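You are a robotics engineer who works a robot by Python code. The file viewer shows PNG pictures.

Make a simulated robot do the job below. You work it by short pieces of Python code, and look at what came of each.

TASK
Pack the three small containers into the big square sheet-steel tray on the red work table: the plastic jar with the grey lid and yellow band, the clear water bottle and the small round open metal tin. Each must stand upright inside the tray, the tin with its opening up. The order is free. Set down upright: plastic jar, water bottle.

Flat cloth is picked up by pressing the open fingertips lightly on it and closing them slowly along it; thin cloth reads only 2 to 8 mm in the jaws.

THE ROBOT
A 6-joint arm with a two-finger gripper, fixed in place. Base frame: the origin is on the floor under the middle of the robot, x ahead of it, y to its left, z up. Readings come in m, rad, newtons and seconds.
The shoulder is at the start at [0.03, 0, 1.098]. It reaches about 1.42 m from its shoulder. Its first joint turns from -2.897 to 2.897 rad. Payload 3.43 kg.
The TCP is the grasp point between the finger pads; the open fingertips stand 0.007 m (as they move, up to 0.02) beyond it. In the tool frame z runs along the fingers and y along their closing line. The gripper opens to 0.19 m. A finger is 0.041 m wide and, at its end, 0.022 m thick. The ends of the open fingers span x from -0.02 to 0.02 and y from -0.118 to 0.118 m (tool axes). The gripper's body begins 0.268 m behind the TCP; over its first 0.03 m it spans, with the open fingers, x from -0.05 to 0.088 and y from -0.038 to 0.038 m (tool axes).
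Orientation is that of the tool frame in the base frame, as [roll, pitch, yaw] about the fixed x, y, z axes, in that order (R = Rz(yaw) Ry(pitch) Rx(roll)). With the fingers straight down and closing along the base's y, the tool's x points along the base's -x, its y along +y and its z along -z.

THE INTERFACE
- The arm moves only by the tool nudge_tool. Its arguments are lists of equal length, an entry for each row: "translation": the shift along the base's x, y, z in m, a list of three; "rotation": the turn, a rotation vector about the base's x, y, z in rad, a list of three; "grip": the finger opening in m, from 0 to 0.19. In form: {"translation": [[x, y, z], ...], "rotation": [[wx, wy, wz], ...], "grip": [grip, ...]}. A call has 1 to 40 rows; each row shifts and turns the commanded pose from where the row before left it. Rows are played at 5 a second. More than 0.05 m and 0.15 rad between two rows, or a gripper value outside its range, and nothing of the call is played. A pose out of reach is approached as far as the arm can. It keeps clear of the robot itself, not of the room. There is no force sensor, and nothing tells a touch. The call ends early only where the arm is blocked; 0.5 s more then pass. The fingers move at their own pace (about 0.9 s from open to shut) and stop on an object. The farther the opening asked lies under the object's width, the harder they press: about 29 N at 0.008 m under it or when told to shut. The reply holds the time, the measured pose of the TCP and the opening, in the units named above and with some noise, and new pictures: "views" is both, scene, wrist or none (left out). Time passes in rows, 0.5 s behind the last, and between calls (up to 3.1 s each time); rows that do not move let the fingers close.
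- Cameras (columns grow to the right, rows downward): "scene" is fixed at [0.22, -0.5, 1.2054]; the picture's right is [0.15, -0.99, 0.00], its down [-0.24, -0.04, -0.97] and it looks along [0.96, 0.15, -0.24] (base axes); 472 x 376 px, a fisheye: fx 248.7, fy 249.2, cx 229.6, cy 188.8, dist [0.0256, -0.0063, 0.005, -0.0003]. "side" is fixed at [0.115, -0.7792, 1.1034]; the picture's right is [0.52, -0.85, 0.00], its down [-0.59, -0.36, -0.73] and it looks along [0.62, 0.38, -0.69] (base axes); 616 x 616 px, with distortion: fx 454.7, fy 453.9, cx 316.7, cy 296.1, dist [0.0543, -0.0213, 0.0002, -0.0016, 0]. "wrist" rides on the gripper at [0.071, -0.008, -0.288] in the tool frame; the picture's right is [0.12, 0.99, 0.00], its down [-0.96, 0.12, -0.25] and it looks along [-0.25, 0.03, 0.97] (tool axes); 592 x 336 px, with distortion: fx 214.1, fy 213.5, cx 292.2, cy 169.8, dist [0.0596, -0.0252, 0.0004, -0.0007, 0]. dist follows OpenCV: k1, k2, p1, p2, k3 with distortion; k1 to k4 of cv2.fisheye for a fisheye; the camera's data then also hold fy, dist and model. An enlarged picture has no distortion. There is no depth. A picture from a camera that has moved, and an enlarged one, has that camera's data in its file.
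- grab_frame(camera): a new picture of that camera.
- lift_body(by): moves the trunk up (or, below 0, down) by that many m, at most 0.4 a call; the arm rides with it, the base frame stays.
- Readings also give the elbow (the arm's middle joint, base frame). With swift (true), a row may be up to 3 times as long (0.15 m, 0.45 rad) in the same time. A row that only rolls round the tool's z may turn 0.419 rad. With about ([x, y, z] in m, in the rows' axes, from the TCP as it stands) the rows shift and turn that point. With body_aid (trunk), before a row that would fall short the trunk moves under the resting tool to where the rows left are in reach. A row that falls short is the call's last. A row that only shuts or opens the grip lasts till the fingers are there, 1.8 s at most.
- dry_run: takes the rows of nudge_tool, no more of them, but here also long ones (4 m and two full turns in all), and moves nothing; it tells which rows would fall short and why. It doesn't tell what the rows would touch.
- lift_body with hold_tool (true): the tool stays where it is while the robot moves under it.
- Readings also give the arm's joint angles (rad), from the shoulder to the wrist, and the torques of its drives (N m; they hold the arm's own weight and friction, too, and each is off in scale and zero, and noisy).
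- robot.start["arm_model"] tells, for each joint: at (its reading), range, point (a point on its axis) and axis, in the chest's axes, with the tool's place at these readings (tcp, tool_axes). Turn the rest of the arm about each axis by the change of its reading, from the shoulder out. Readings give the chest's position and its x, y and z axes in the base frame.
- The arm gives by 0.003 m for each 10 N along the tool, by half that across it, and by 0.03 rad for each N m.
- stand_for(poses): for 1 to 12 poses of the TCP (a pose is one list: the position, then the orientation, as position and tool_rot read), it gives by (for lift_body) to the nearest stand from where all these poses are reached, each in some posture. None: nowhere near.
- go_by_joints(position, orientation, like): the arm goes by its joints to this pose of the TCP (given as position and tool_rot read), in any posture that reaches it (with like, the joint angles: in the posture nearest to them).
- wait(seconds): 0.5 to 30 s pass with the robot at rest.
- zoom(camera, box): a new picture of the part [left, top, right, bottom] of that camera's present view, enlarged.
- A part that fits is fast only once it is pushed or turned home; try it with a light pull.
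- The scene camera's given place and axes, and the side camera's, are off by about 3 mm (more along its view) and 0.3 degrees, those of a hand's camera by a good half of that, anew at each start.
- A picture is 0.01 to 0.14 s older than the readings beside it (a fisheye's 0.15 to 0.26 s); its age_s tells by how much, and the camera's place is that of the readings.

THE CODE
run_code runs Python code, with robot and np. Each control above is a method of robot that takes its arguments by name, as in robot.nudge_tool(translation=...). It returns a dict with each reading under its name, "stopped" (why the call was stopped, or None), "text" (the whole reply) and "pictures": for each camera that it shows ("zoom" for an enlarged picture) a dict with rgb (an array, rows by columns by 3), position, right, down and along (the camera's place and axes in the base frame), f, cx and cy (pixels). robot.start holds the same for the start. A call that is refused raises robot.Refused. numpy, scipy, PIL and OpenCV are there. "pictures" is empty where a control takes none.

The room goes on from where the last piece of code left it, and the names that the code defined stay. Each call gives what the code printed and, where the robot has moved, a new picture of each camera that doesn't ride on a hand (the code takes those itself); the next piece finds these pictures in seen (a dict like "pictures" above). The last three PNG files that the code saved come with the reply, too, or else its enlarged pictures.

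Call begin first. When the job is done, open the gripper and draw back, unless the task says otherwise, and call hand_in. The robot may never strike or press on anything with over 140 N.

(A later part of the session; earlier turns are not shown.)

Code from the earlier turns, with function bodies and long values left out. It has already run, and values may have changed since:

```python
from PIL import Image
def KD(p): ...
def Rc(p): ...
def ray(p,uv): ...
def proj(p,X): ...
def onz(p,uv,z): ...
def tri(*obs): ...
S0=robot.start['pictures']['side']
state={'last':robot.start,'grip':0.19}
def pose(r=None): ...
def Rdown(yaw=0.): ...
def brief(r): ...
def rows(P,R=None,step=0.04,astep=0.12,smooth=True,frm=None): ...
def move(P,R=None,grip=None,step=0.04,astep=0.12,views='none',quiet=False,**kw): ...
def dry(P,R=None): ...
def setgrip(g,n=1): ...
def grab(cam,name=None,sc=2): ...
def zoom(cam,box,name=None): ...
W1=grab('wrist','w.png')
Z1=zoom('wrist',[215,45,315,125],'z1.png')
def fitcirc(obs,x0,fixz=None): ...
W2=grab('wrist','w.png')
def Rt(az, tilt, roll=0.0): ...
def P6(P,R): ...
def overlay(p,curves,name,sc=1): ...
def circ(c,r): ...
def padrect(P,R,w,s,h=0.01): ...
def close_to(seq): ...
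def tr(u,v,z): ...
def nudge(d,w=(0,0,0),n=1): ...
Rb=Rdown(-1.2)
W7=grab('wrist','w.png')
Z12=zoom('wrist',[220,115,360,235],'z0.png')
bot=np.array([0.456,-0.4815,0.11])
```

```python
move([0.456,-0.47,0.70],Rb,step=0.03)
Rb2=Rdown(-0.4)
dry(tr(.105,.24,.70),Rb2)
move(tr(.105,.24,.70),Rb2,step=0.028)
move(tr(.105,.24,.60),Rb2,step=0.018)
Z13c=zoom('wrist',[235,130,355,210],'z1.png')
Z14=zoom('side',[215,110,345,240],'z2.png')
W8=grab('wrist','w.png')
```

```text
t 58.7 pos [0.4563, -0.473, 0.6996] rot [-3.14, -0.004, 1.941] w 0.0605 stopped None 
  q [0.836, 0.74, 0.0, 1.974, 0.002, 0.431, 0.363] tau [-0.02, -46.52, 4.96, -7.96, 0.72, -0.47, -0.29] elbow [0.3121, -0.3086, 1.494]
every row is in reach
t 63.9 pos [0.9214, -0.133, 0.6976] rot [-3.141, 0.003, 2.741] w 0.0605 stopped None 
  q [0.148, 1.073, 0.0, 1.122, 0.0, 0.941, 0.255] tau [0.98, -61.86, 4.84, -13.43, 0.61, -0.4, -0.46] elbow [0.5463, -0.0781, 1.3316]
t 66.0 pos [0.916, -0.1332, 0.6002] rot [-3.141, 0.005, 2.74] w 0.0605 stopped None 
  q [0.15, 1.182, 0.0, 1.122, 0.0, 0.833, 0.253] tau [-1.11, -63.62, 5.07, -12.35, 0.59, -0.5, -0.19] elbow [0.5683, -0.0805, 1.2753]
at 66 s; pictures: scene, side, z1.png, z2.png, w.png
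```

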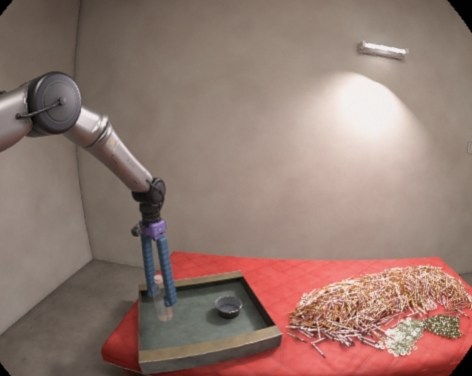

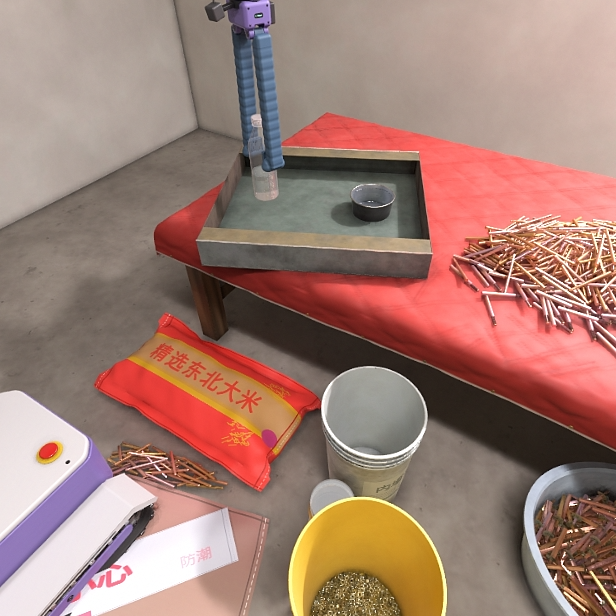

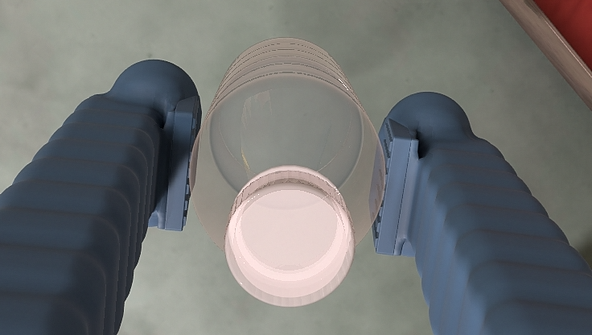

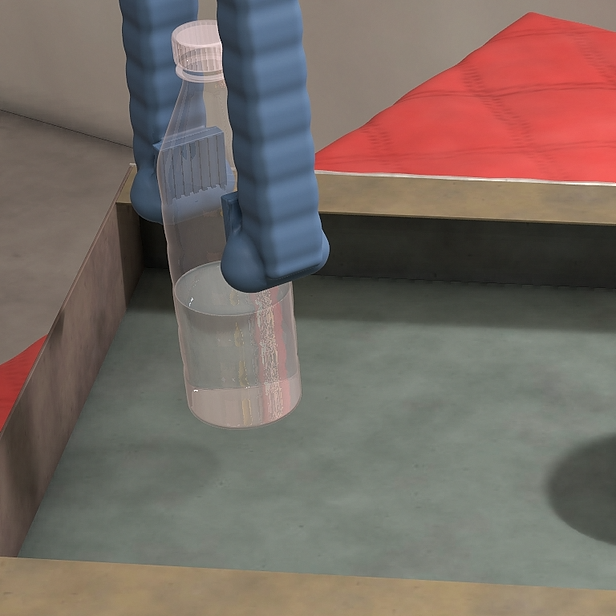

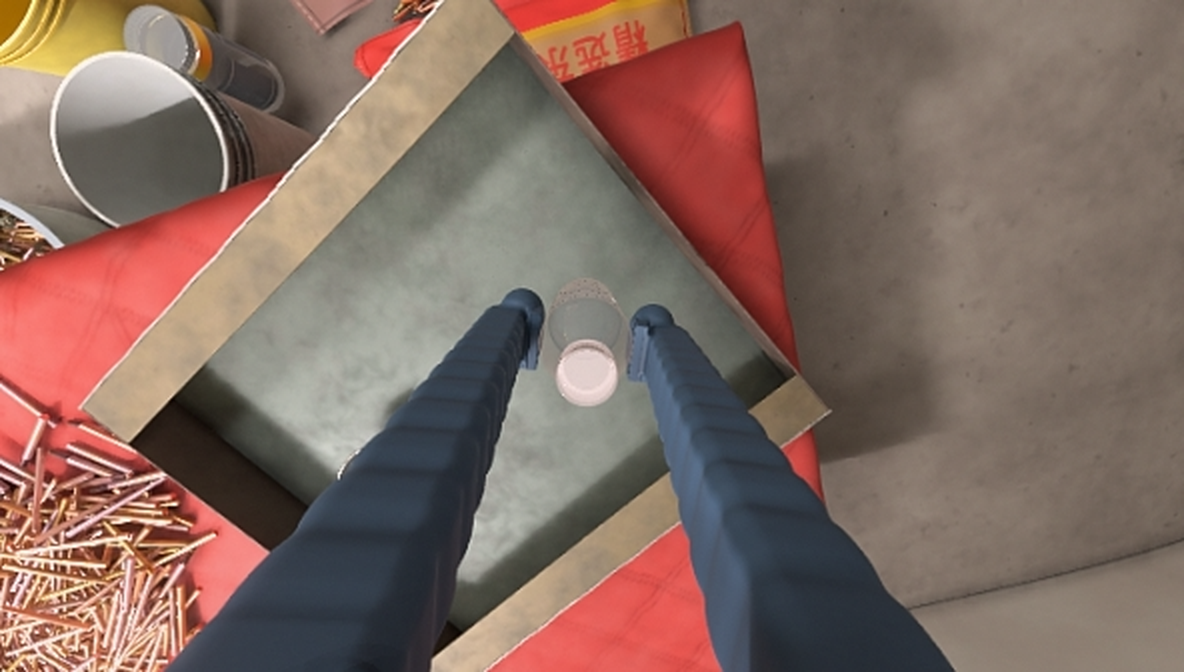

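```python
def avg_tau(n=3):
    t=[]
    for i in range(n):
        r=robot.wait(seconds=0.5); t.append(r['joint torques']); state['last']=r
    return np.mean(t,0)
move(tr(.105,.24,.574),Rb2,step=0.008)
t0=avg_tau(4);print(t0)
for i in range(10):
    r=nudge([0,0,-0.0015])
    t=(avg_tau(2)*2+np.array(r['joint torques']))/3
    print('   d',t-t0)
    if (t-t0)[1]>2.5 and (t-t0)[3]>0.7: break
Z13d=zoom('wrist',[235,130,355,210],'z1.png')
Z14=zoom('side',[215,110,345,240],'z2.png')
```

```text
t 67.9 pos [0.9198, -0.136, 0.5744] rot [3.139, 0.003, 2.739] w 0.0605 stopped None 
  q [0.152, 1.222, 0.0, 1.094, 0.002, 0.824, 0.25] tau [0.13, -63.92, 4.8, -12.55, 0.67, -0.51, -0.53] elbow [0.5735, -0.0812, 1.2485]
[ -0.02   -63.8025   4.7875 -11.8625   0.675   -0.5475  -0.36  ]
[0.9202, -0.1357, 0.5738] [-3.141, 0.0, 2.739] 0.0605 tau [-0.67, -64.19, 4.38, -11.76, 0.65, -0.47, -0.03] None
   d [-0.1833  0.0925 -0.1642  0.2892 -0.0883  0.1375  0.12  ]
[0.92, -0.1349, 0.572] [-3.141, 0.003, 2.739] 0.0605 tau [0.36, -63.48, 3.84, -12.73, 0.7, -0.56, -0.38] None
   d [-0.09   -0.1008 -0.2342 -0.3775 -0.0283 -0.0158  0.0367]
[0.9211, -0.1357, 0.5706] [3.141, 0.002, 2.74] 0.0605 tau [0.24, -63.97, 5.06, -12.5, 0.59, -0.31, -0.45] None
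   d [-0.09   -0.0908  0.0492 -0.3608 -0.1283  0.0908  0.0167]
[0.9209, -0.1349, 0.5683] [3.141, 0.001, 2.738] 0.0605 tau [-0.32, -65.22, 5.83, -13.03, 0.52, -0.34, -0.24] None
   d [ 0.1167 -0.4775  0.1625 -0.3608 -0.155   0.0742  0.1033]
[0.9196, -0.1355, 0.5673] [-3.141, 0.001, 2.739] 0.0605 tau [0.43, -64.58, 5.84, -11.5, 0.71, -0.62, -0.39] None
   d [ 0.25   -0.1142  0.4492  0.1758 -0.085  -0.0292  0.11  ]
[0.9201, -0.1339, 0.5668] [3.14, 0.002, 2.738] 0.0605 tau [0.05, -63.47, 5.29, -11.4, 0.59, -0.74, -0.36] None
   d [ 0.1967 -0.3375  0.4792 -0.0008  0.015  -0.0658  0.0233]
[0.92, -0.1357, 0.5645] [-3.141, 0.002, 2.741] 0.0605 tau [-0.08, -66.2, 4.43, -11.69, 0.74, -0.39, -0.31] None
   d [-0.36   -1.1408  0.3092 -0.1508  0.015   0.0642  0.0467]
[0.9209, -0.1351, 0.5629] [3.142, 0.0, 2.74] 0.0605 tau [0.28, -62.87, 4.68, -11.55, 0.79, -0.76, -0.39] None
   d [-0.2167  1.3658  0.2825  0.8225  0.0583 -0.0025  0.0033]
[0.9208, -0.1352, 0.5629] [3.139, 0.002, 2.741] 0.0605 tau [0.26, -58.39, 3.81, -9.18, 0.61, -0.36, -0.34] None
   d [-0.16    5.4625 -0.6708  1.9058 -0.125   0.2142  0.0667]
at 83 s; pictures: scene, side, z1.png, z2.png
```

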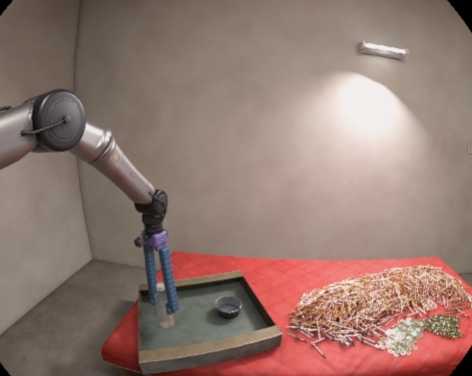

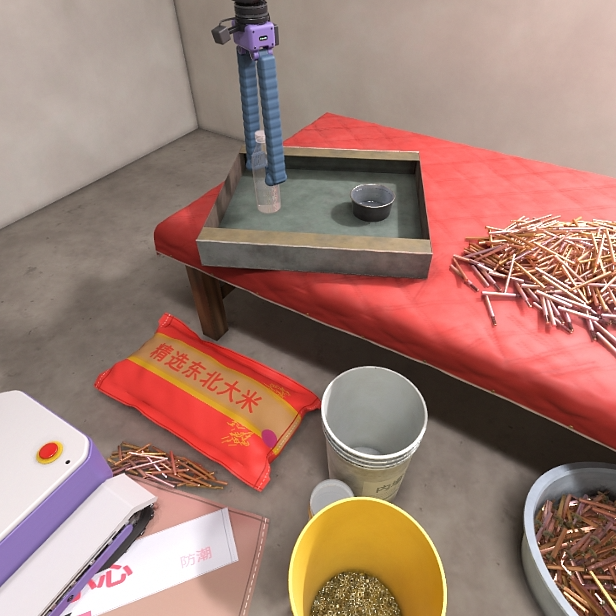

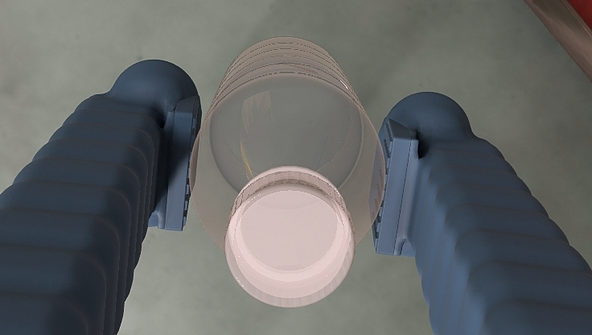

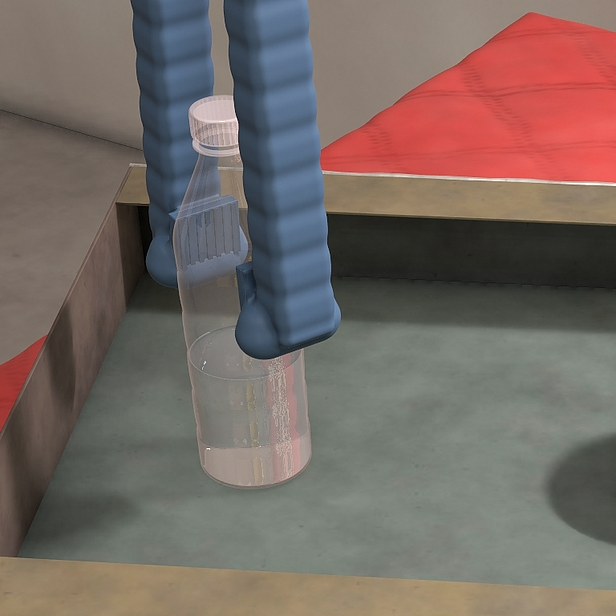

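```python
nudge([0,0,0.0008])
close_to([0.0605,0.064,0.068,0.074,0.084,0.095,0.105,0.105])
Z13d=zoom('wrist',[235,130,355,210],'z1.png')
P,R=pose()
move([P[0],P[1],0.73],Rb2,step=0.025)
Z14=zoom('side',[215,110,345,240],'z2.png')
```

```text
[0.9193, -0.1346, 0.5637] [3.141, 0.005, 2.739] 0.0605 tau [-0.94, -57.86, 5.23, -8.43, 0.64, -0.16, -0.31] None
t 85.5 pos [0.9191, -0.1368, 0.5611] rot [-3.139, -0.001, 2.738] w 0.1053 stopped None 
  q [0.15, 1.243, 0.0, 1.075, -0.002, 0.826, 0.253] tau [0.77, -62.48, 5.41, -12.43, 0.67, -0.62, -0.26] elbow [0.5798, -0.0803, 1.2397]
t 88.0 pos [0.9185, -0.1368, 0.7309] rot [3.135, -0.002, 2.747] w 0.1053 stopped None 
  q [0.155, 1.042, 0.0, 1.11, 0.009, 0.99, 0.234] tau [-0.28, -60.58, 4.81, -12.76, 0.51, -0.59, -0.2] elbow [0.541, -0.0807, 1.3481]
at 88 s; pictures: scene, side, z1.png, z2.png
```

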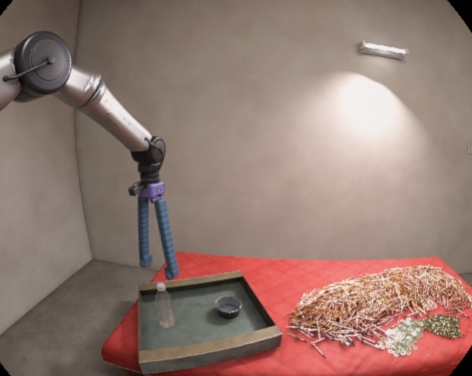

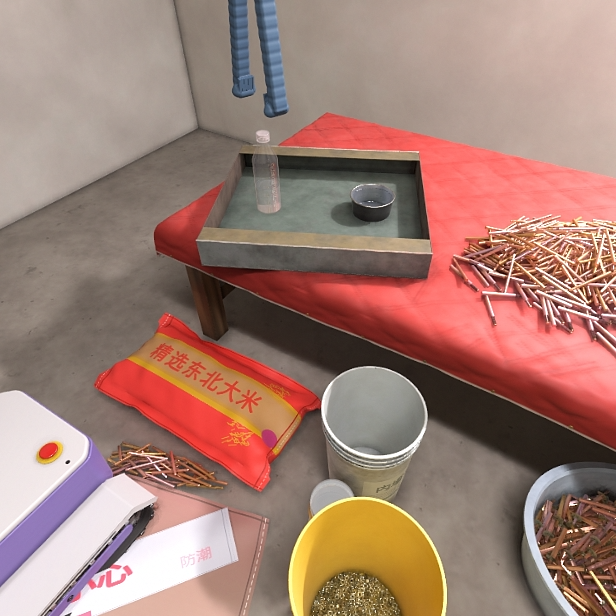

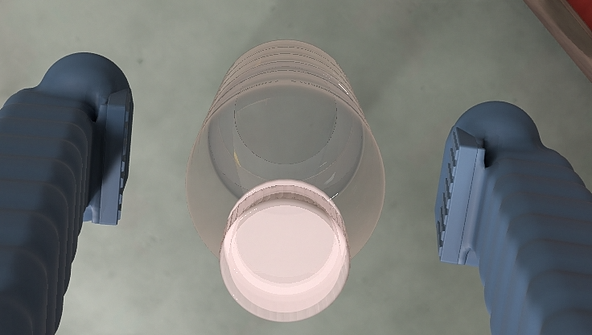

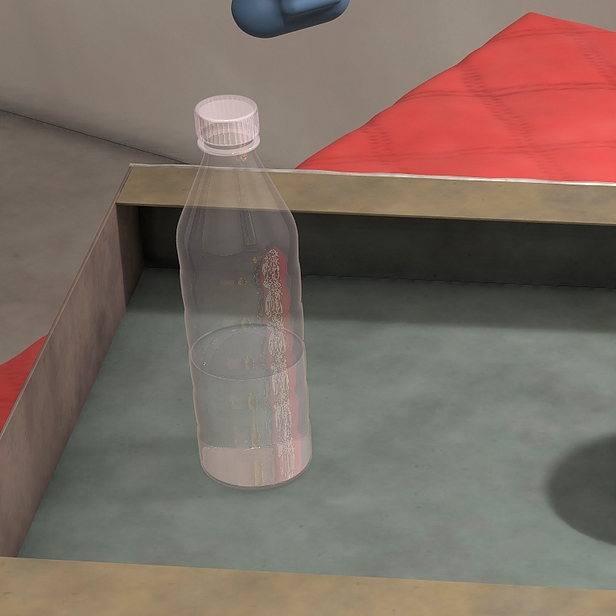

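```python
Rj=Rdown(0.42)
move([0.62,-0.42,0.73],Rdown(0.1),grip=0.19)
dry([0.53,-0.61,0.66],Rj)
move([0.53,-0.61,0.66],Rj)
move([0.53,-0.61,0.42],Rj,step=0.03)
robot.wait(seconds=0.5)
W9=grab('wrist','w.png')
Z15=zoom('wrist',[190,20,400,240],'z1.png')
```

```text
t 91.3 pos [0.6201, -0.4153, 0.7289] rot [-3.141, 0.002, -3.042] w 0.1899 stopped None 
  q [0.614, 0.782, 0.0, 1.738, 0.002, 0.616, -0.714] tau [1.06, -48.79, 6.06, -9.34, 0.45, -0.75, -0.2] elbow [0.3838, -0.2509, 1.4679]
every row is in reach
t 93.7 pos [0.529, -0.6148, 0.6617] rot [3.14, 0.001, -2.724] w 0.1899 stopped None 
  q [0.888, 0.955, 0.0, 1.524, 0.002, 0.663, -1.307] tau [-0.54, -53.1, 5.33, -9.44, 0.5, -0.46, -0.36] elbow [0.3398, -0.383, 1.39]
t 96.4 pos [0.5325, -0.6093, 0.4204] rot [3.138, 0.001, -2.724] w 0.1899 stopped None 
  q [0.881, 1.304, 0.0, 1.386, 0.002, 0.454, -1.3] tau [-1.63, -59.22, 5.72, -7.37, 0.6, -0.5, -0.37] elbow [0.386, -0.4334, 1.2012]
at 97 s; pictures: scene, side, w.png, z1.png
```

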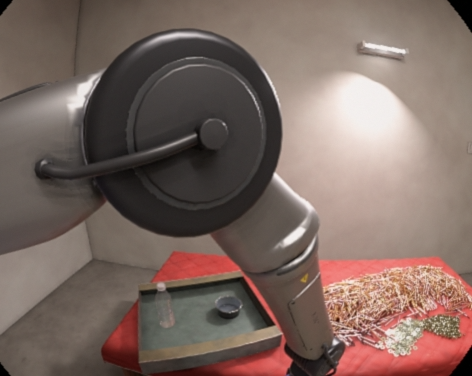

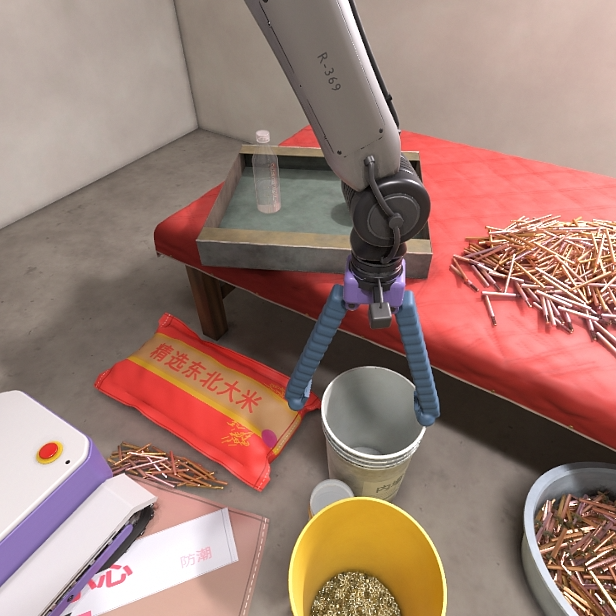

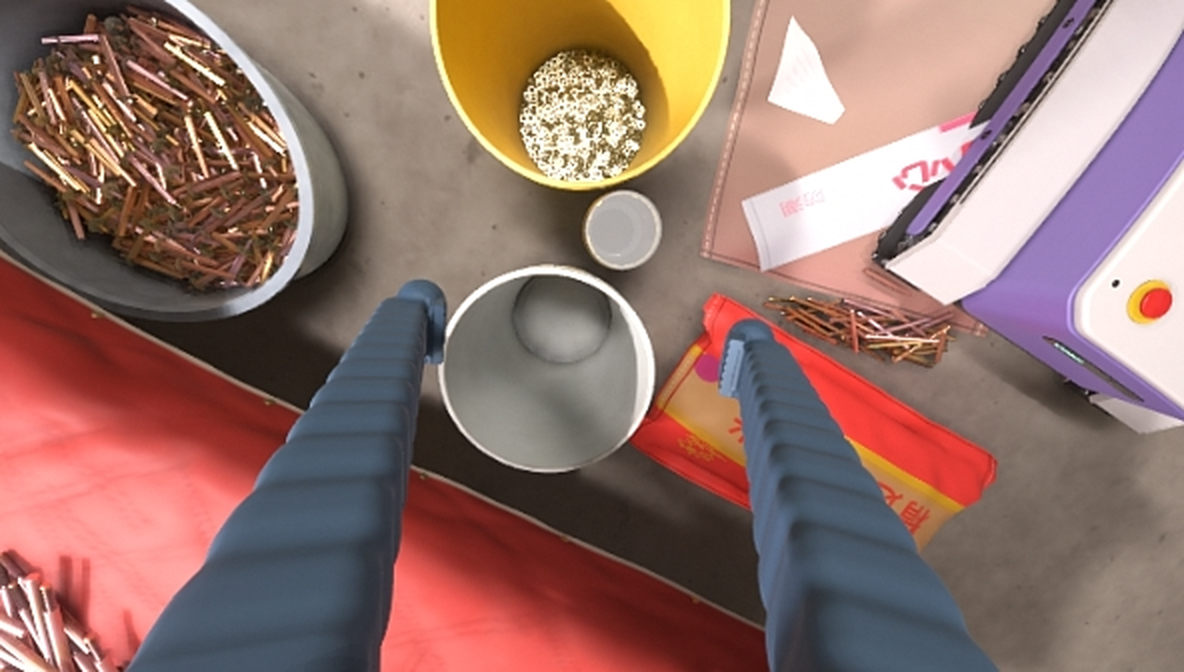

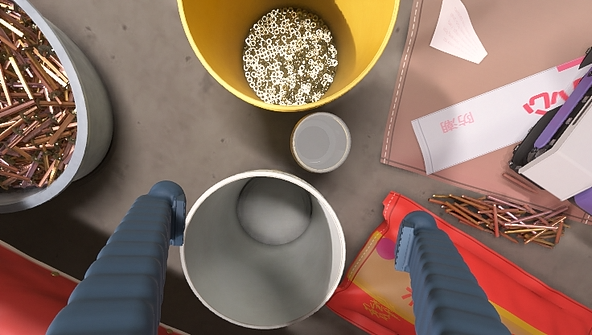

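```python
Z16=zoom('wrist',[230,72,370,152]);Image.fromarray(Z16['rgb']).resize((1184,670),Image.LANCZOS).save('z1.png')
print(Z16['position'])
wf=fitcirc([(Z15,[(179,250),(262,170),(346,250),(262,329),(205,193),(322,194)]),(W1,np.array([(420,265),(487,199),(555,266),(489,334)])/2),(W2,np.array([(555,145),(630,66),(705,147),(630,228)])/2),(W7,np.array([(553,505),(665,613),(650,409)])/2)],[.6,-.6,.3,.11]);print('white',wf)
yf=fitcirc([(Z15,[(177,2),(200,62),(288,111),(370,72),(400,2)]),(W1,np.array([(327,50),(499,85),(430,163),(345,112),(475,10)])/2),(W7,np.array([(206,480),(330,373),(240,556)])/2)],[.3,-.7,.3,.13]);print('yellow',yf)
jf=fitcirc([(Z15,[(292,142),(321,112),(351,142),(321,172)]),(Z12,[(168,232),(222,282),(278,228),(222,180)]),(Z1,[(194,170),(245,116),(301,172),(252,229)])],[.45,-.6,.19,.05]);print('jar',jf)
overlay(Z16,[(circ(wf[0],wf[0][3]),'red'),(circ(yf[0],yf[0][3]),'blue'),(circ(jf[0],jf[0][3]),'lime')],'z2.png',2)
overlay(S0,[(circ(wf[0],wf[0][3]),'red'),(circ(yf[0],yf[0][3]),'blue'),(circ(jf[0],jf[0][3]),'lime')],'z3.png',2)
```

```text
[ 0.471  -0.6452  0.7082]
white (array([ 0.6094, -0.606 ,  0.3082,  0.1069]), np.float64(0.0025625086722709106))
yellow (array([ 0.3413, -0.7265,  0.3087,  0.1194]), np.float64(0.002745986120814725))
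jar (array([ 0.4494, -0.6063,  0.2016,  0.0442]), np.float64(0.002317329382103342))
at 97 s; pictures: z1.png, z2.png, z3.png
```

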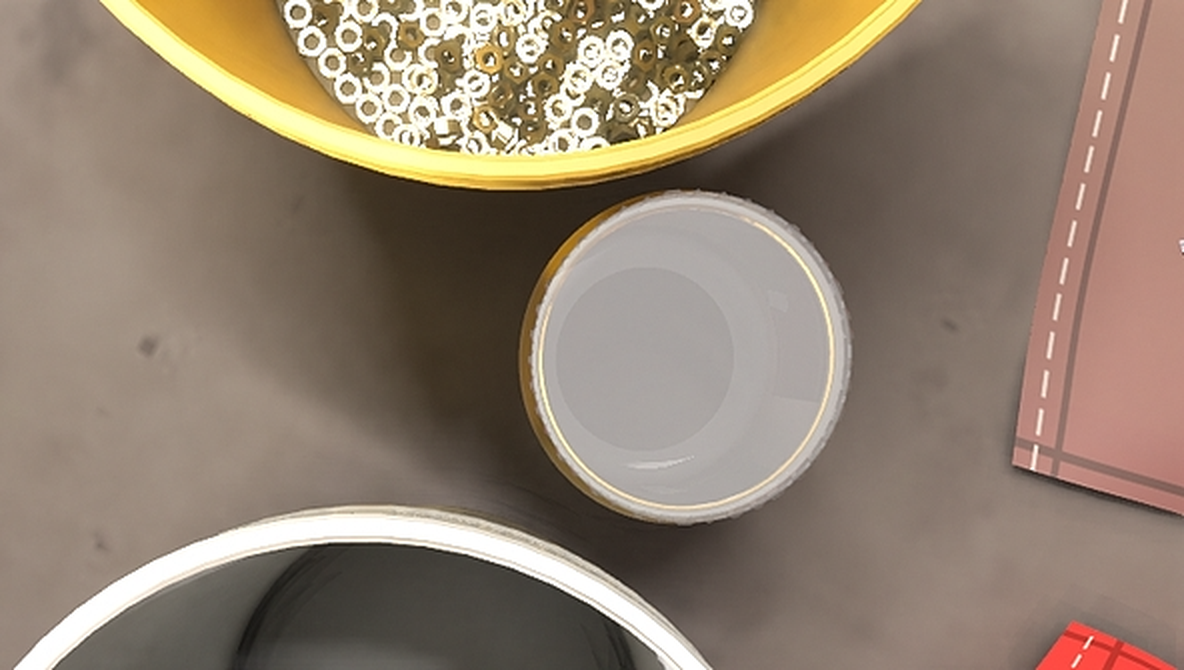

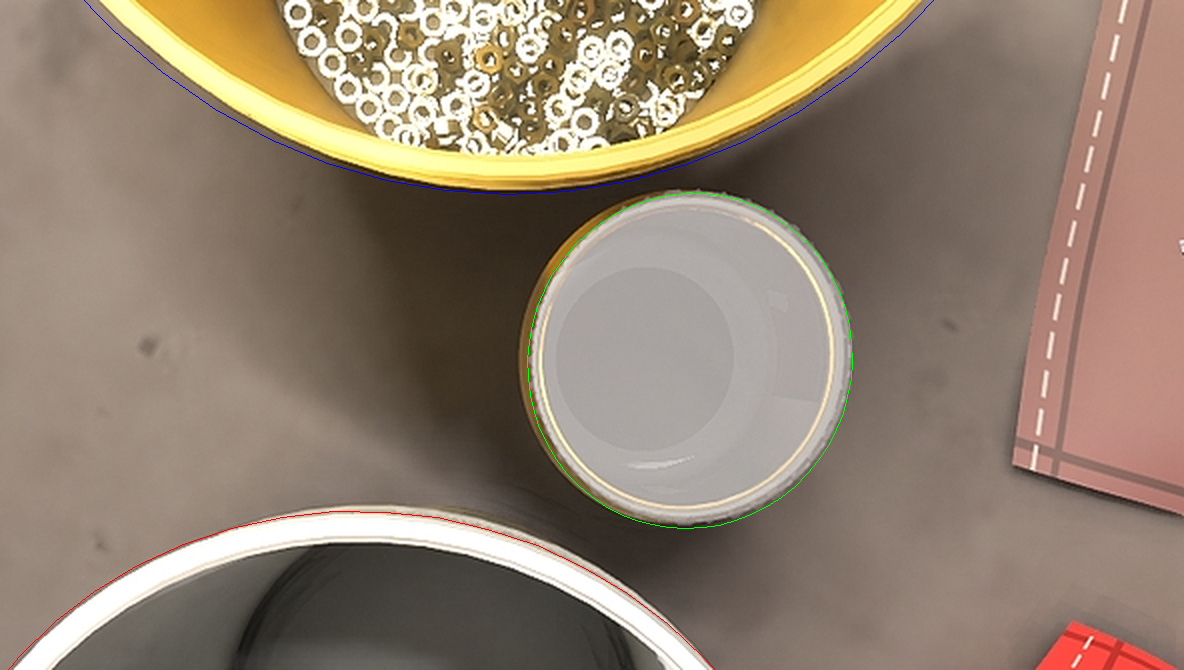

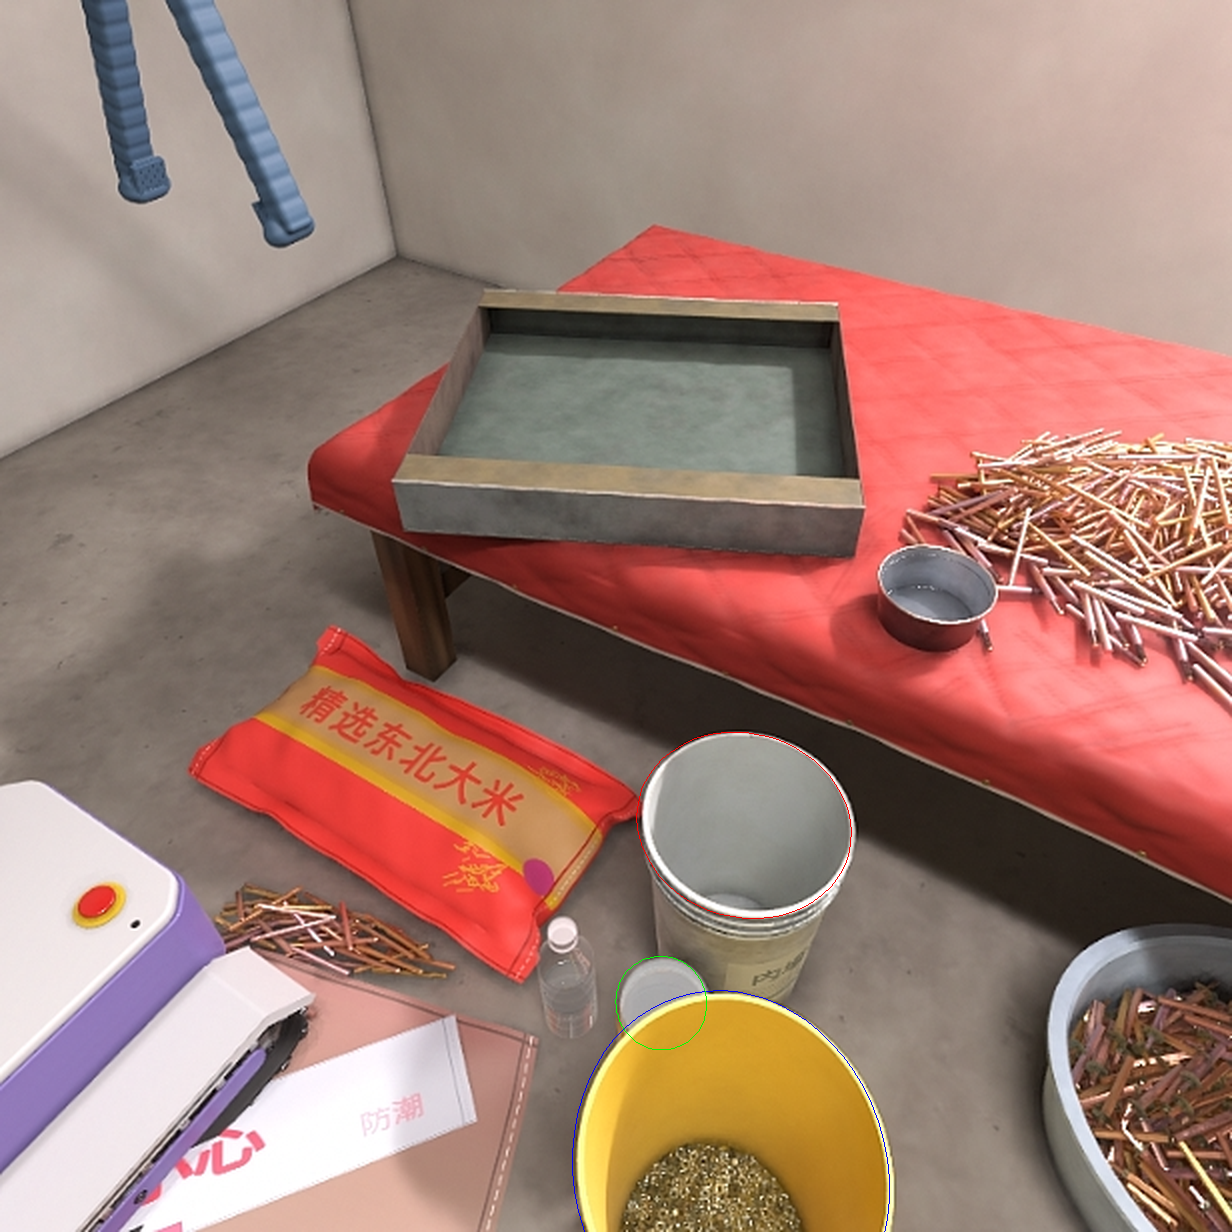

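```python
jar=np.array([0.4497,-0.6065]); az=0.49; e=np.array([-np.sin(az),np.cos(az)]); Rj=Rdown(az)
A=jar+0.10*e
move(np.r_[A,0.42],Rj,grip=0.116,step=0.03)
dry(np.r_[A,0.235],Rj)
move(np.r_[A,0.30],Rj,step=0.02)
move(np.r_[A,0.238],Rj,step=0.015)
W10=grab('wrist','w.png')
Z17=zoom('side',[220,330,440,550],'z2.png')
```

```text
t 99.1 pos [0.4028, -0.5164, 0.4181] rot [-3.135, -0.002, -2.65] w 0.1165 stopped None 
  q [0.944, 1.206, 0.0, 1.843, -0.009, 0.084, -1.428] tau [0.01, -53.56, 4.88, -3.29, 0.65, -0.75, -0.29] elbow [0.3502, -0.4437, 1.2589]
every row is in reach
t 101.1 pos [0.402, -0.5204, 0.3011] rot [3.14, -0.002, -2.652] w 0.1165 stopped None 
  q [0.949, 1.41, 0.0, 1.672, -0.026, 0.059, -1.415] tau [0.4, -55.54, 5.47, -2.1, 0.74, -0.7, -0.34] elbow [0.3616, -0.4658, 1.1423]
t 103.0 pos [0.4031, -0.5182, 0.2379] rot [3.139, 0.002, -2.65] w 0.1165 stopped None 
  q [0.948, 1.52, 0.0, 1.571, 0.028, 0.052, -1.468] tau [-0.45, -54.53, 5.27, -2.21, 0.48, -0.42, -0.05] elbow [0.3628, -0.4645, 1.0812]
at 103 s; pictures: scene, side, w.png, z2.png
```

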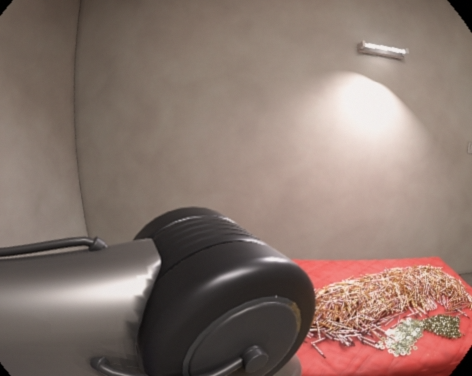

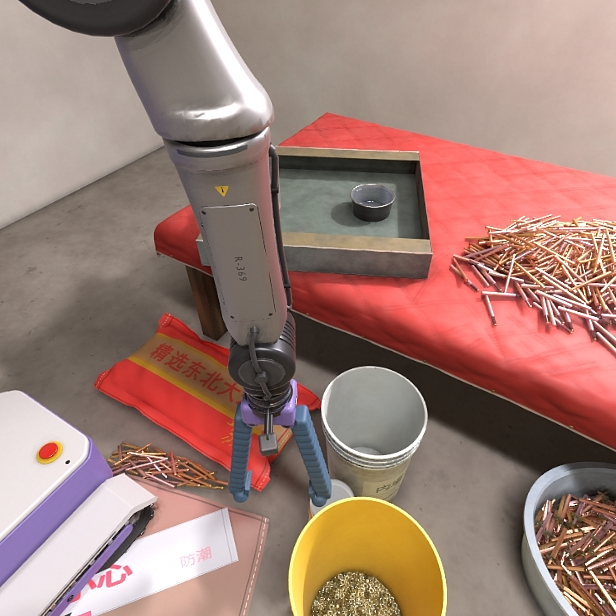

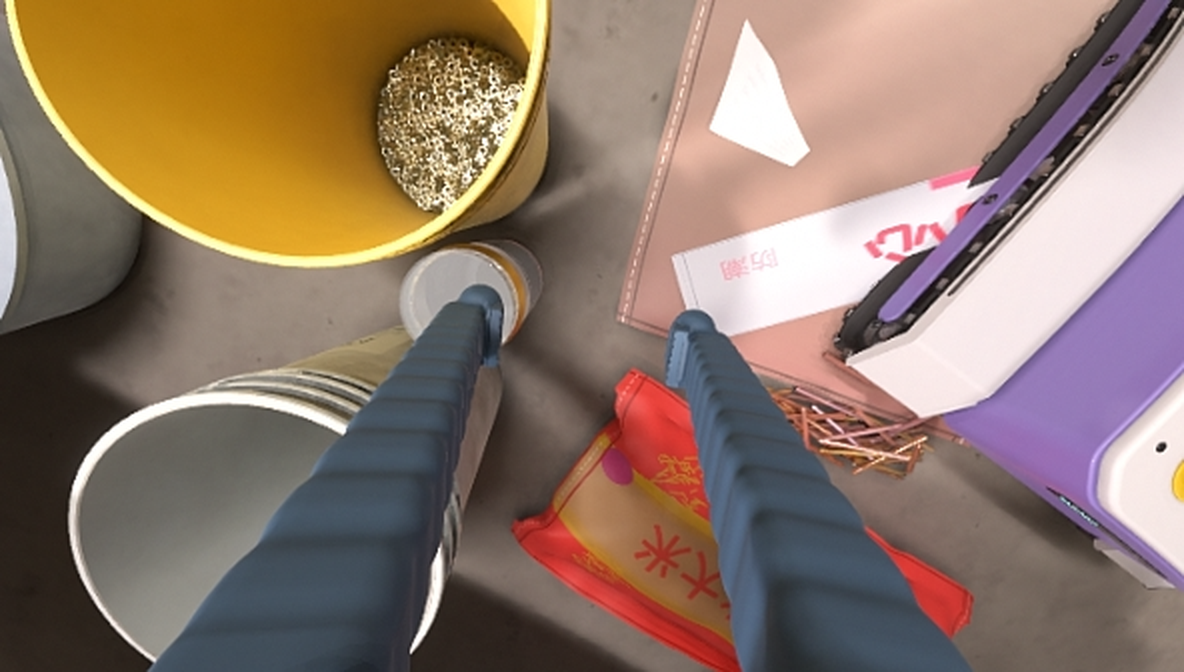

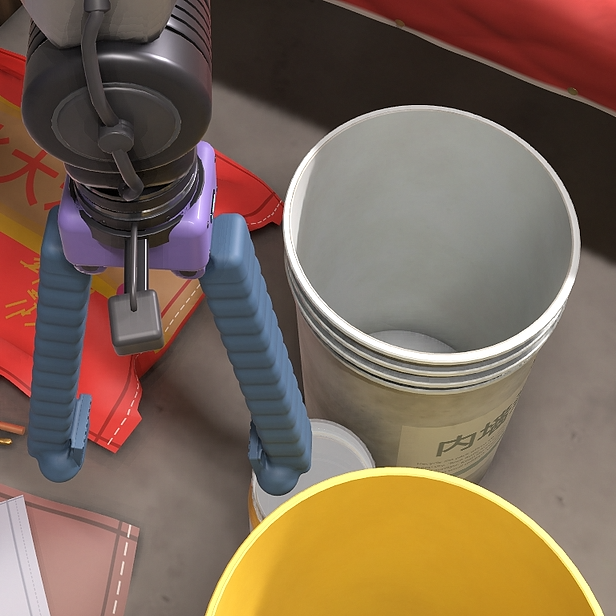

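```python
def intool(X):
    P,R=pose(); return R.inv().apply(np.array(X)-P)
print('yellow',intool(onz(W10,np.array([(250,262),(310,268),(370,262),(420,246)])/2,0.308)))
print('white',intool(onz(W10,np.array([(180,396),(240,390),(290,397),(340,420)])/2,0.308)))
print('white rib',intool(onz(W10,np.array([(260,370),(300,373),(340,385)])/2,0.27)))
print('lid',intool(onz(W10,np.array([(400,297),(455,247),(516,297)])/2,0.2)))
move(np.r_[jar+0.04*e,0.238],Rj,step=0.01)
W11=grab('wrist','w.png')
Z17=zoom('side',[250,390,410,550],'z2.png')
```

```text
yellow [[ 0.0353 -0.1688 -0.0706]
 [ 0.0359 -0.1407 -0.0705]
 [ 0.0425 -0.1121 -0.0705]
 [ 0.0533 -0.0881 -0.0704]]
white [[-0.0397 -0.209  -0.0706]
 [-0.0329 -0.1785 -0.0705]
 [-0.034  -0.1534 -0.0704]
 [-0.0446 -0.128  -0.0703]]
white rib [[-0.0364 -0.1956 -0.0325]
 [-0.0357 -0.1722 -0.0325]
 [-0.0409 -0.1486 -0.0324]]
lid [[ 0.0051 -0.1417  0.0375]
 [ 0.0474 -0.1023  0.0375]
 [ 0.0156 -0.055   0.0377]]
t 105.2 pos [0.4303, -0.5681, 0.239] rot [-3.138, 0.001, -2.649] w 0.1165 stopped None 
  q [0.958, 1.541, 0.0, 1.417, 0.007, 0.18, -1.456] tau [0.41, -55.93, 5.04, -2.68, 0.82, -0.52, -0.3] elbow [0.3588, -0.467, 1.0718]
at 105 s; pictures: scene, side, w.png, z2.png
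```

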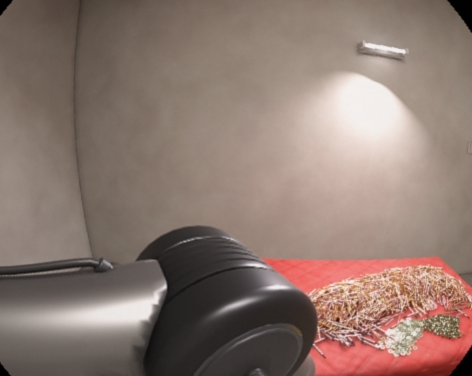

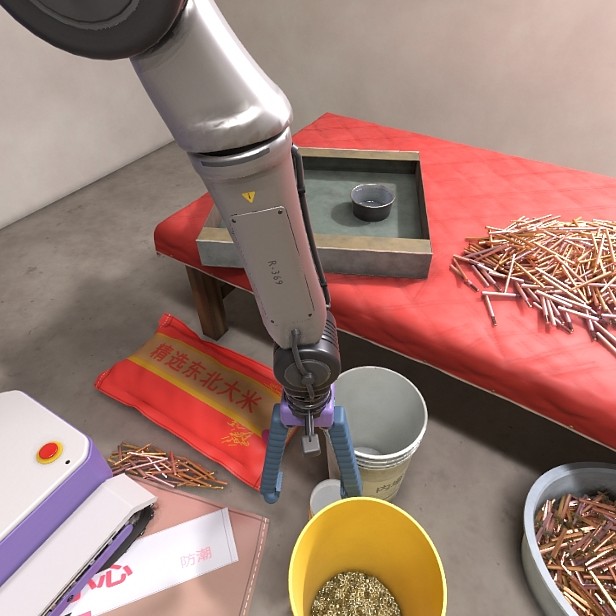

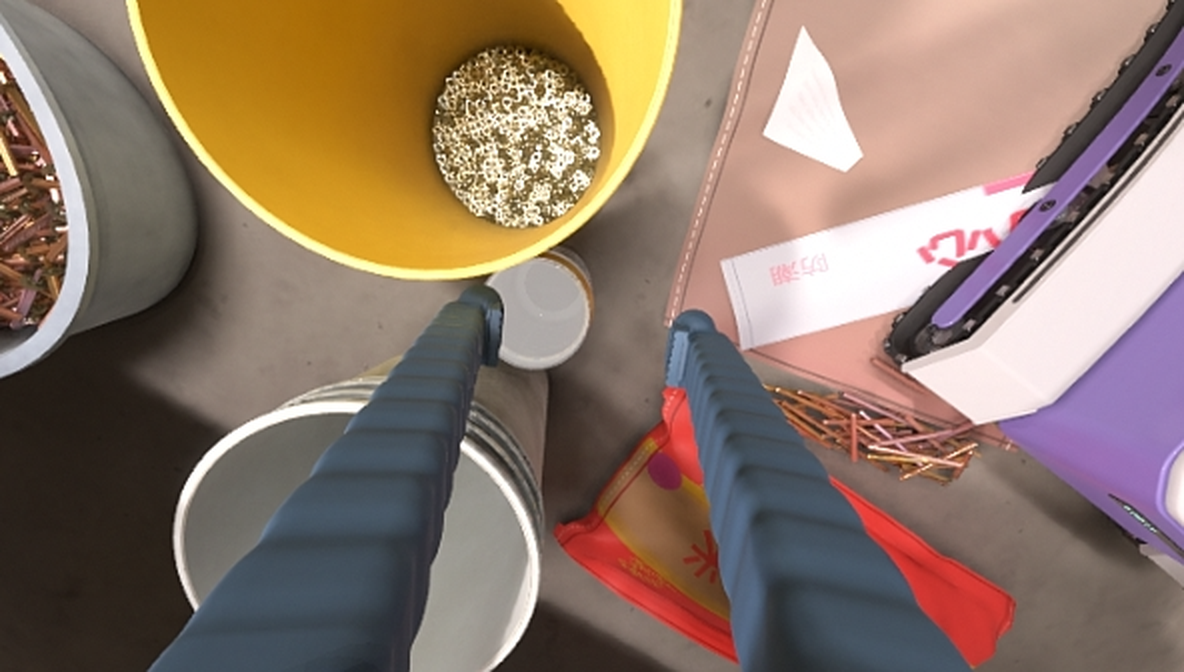

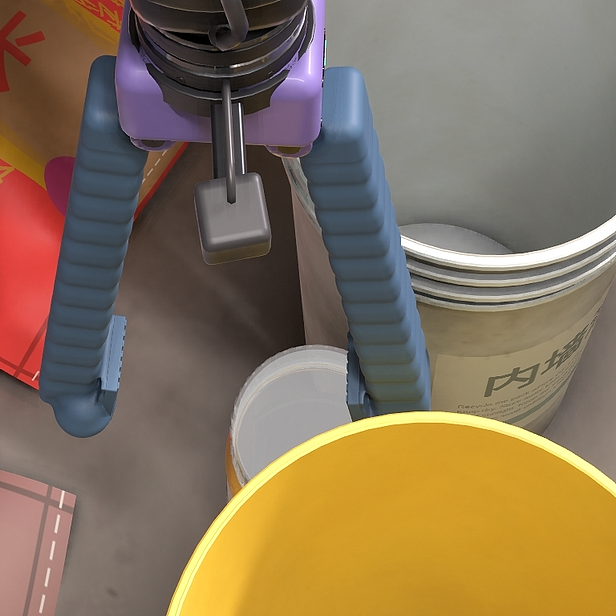

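```python
move(np.r_[jar,0.238],Rj,step=0.01)
robot.wait(seconds=0.5)
Z18=zoom('wrist',[215,115,375,215]);
P,R=pose()
overlay(Z18,[(circ(np.r_[P[:2],0.2],0.044),'lime')],'z1.png',2)
Z17=zoom('side',[250,390,410,550],'z2.png')
```

```text
t 107.1 pos [0.4485, -0.6072, 0.237] rot [-3.141, 0.0, -2.649] w 0.1165 stopped None 
  q [0.969, 1.571, 0.0, 1.276, 0.003, 0.295, -1.464] tau [-0.56, -58.65, 6.21, -5.6, 0.58, -0.53, -0.22] elbow [0.3509, -0.4725, 1.0533]
at 108 s; pictures: scene, side, z1.png, z2.png
```

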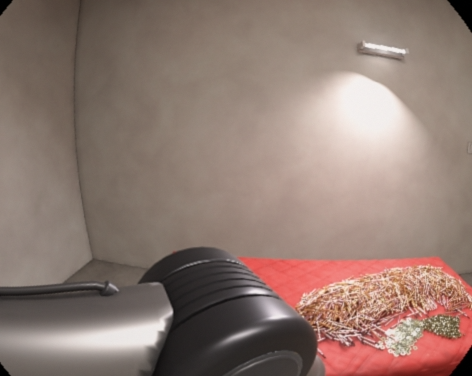

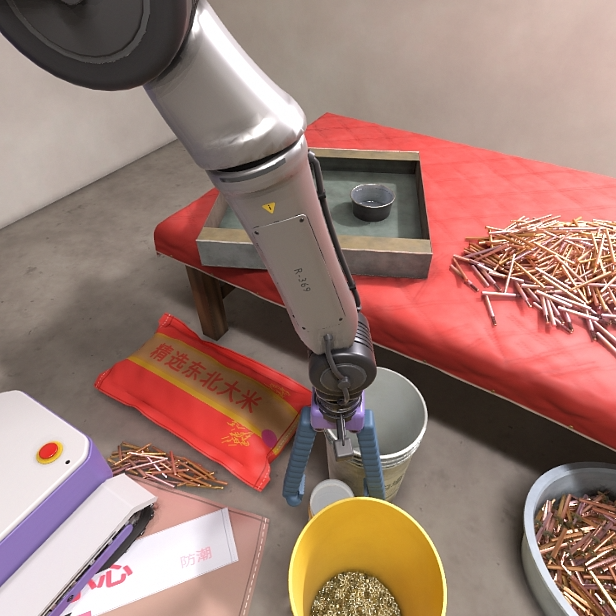

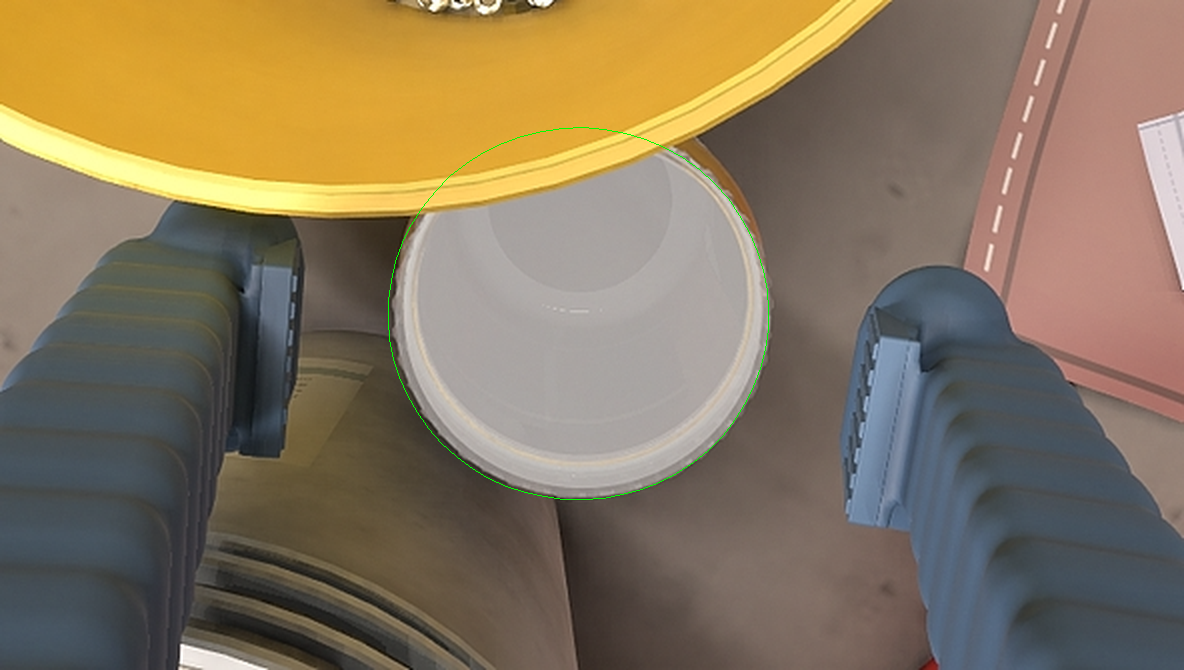

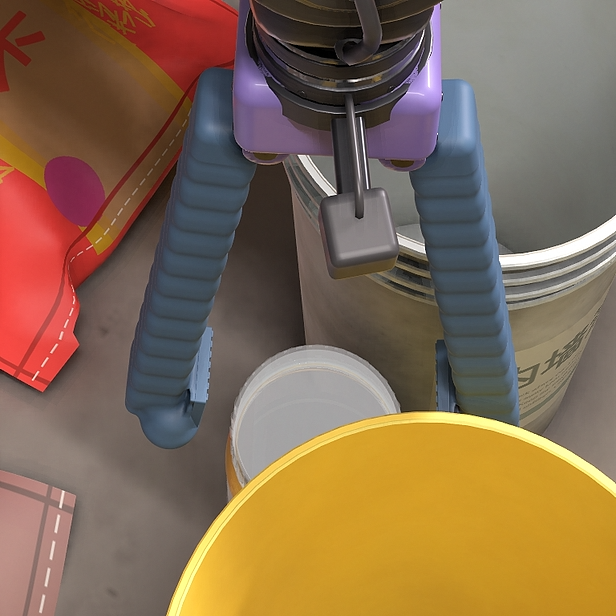

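```python
overlay(Z12,[(circ([jar[0],jar[1],z],0.048),col) for z,col in [(0,'lime'),(0.1,'cyan'),(0.14,'blue'),(0.17,'red')]],'z3.png',2)
move(np.r_[jar,0.19],Rj,step=0.01)
move(np.r_[jar,0.148],Rj,step=0.01)
Z18=zoom('wrist',[205,115,385,235],'z1.png')
Z17=zoom('side',[250,410,410,570],'z2.png')
```

```text
t 109.5 pos [0.4503, -0.6067, 0.1913] rot [3.137, 0.0, -2.658] w 0.1165 stopped None 
  q [0.965, 1.658, 0.0, 1.168, 0.0, 0.318, -1.447] tau [-0.27, -58.31, 5.12, -6.22, 0.59, -0.5, -0.22] elbow [0.3518, -0.463, 1.0018]
t 111.5 pos [0.4513, -0.6079, 0.1466] rot [-3.14, -0.004, -2.649] w 0.1165 stopped None 
  q [0.963, 1.745, 0.0, 1.059, -0.012, 0.335, -1.442] tau [0.5, -57.05, 5.34, -6.14, 0.53, -0.59, -0.29] elbow [0.3465, -0.4537, 0.9534]
at 112 s; pictures: scene, side, z3.png, z1.png, z2.png
```

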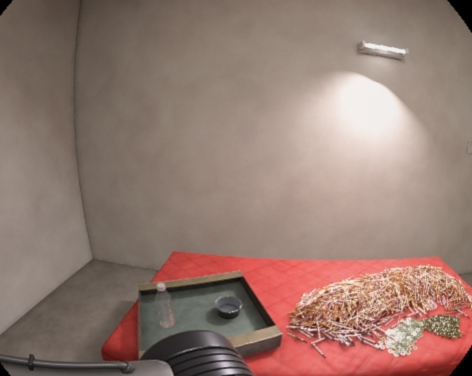

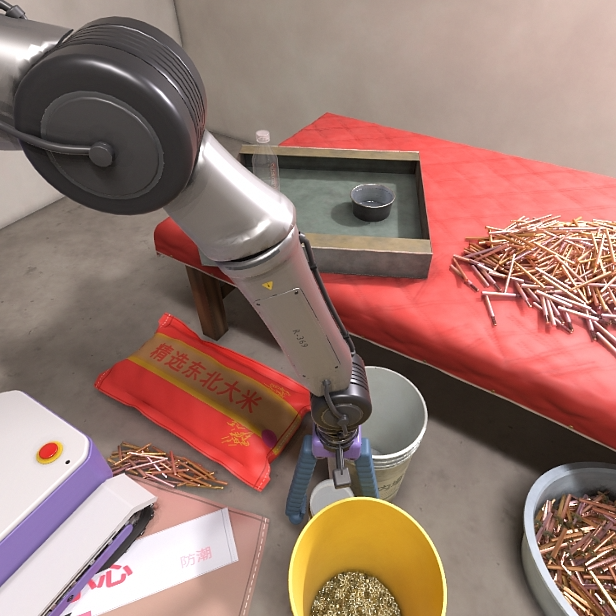

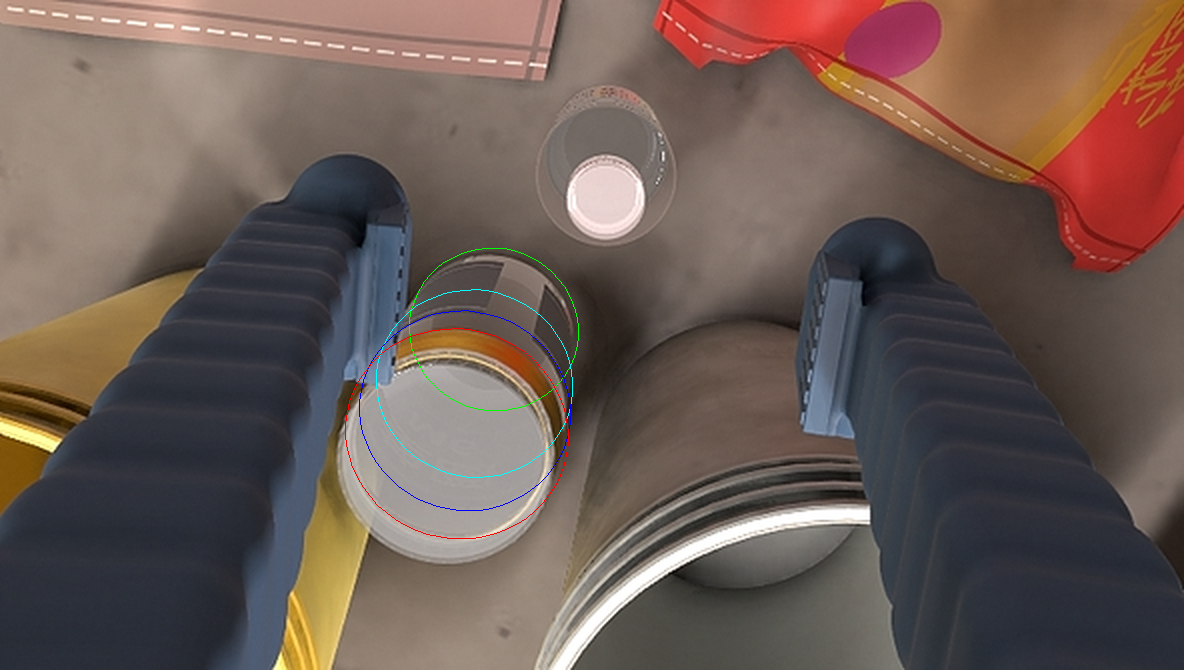

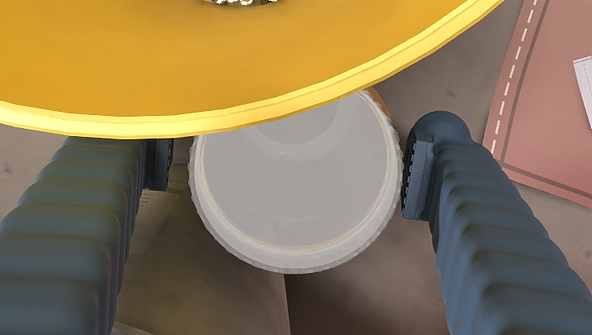

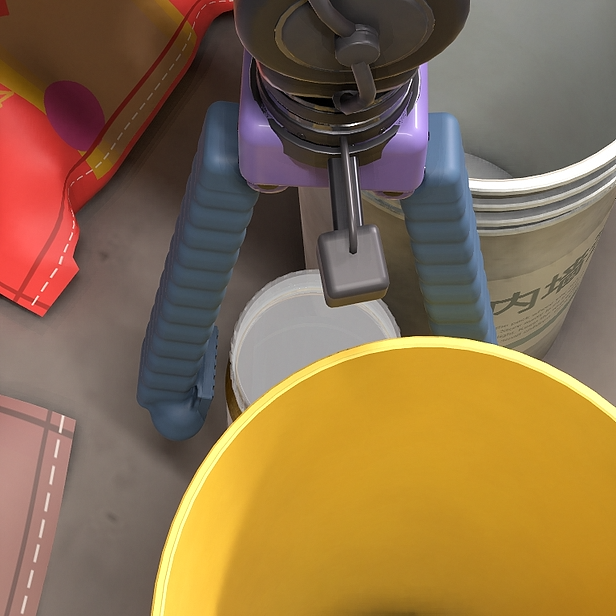

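```python
move(np.r_[jar+0.001*e,0.148],Rj,step=0.01)
close_to([0.109,0.103,0.099,0.095,0.091,0.087,0.087])
Z18=zoom('wrist',[205,115,385,235],'z1.png')
Z17=zoom('side',[250,410,410,570],'z2.png')
```

```text
t 112.1 pos [0.4491, -0.6055, 0.1482] rot [-3.136, 0.005, -2.649] w 0.1165 stopped None 
  q [0.967, 1.737, 0.0, 1.084, 0.01, 0.312, -1.47] tau [0.2, -56.47, 4.97, -6.55, 0.49, -0.64, -0.41] elbow [0.3472, -0.4555, 0.9591]
t 114.4 pos [0.45, -0.6056, 0.1479] rot [-3.138, -0.001, -2.657] w 0.0952 stopped None 
  q [0.965, 1.738, 0.0, 1.079, 0.0, 0.323, -1.449] tau [0.07, -56.69, 4.6, -5.6, 0.7, -0.48, -0.42] elbow [0.347, -0.4576, 0.9597]
at 114 s; pictures: scene, side, z1.png, z2.png
```

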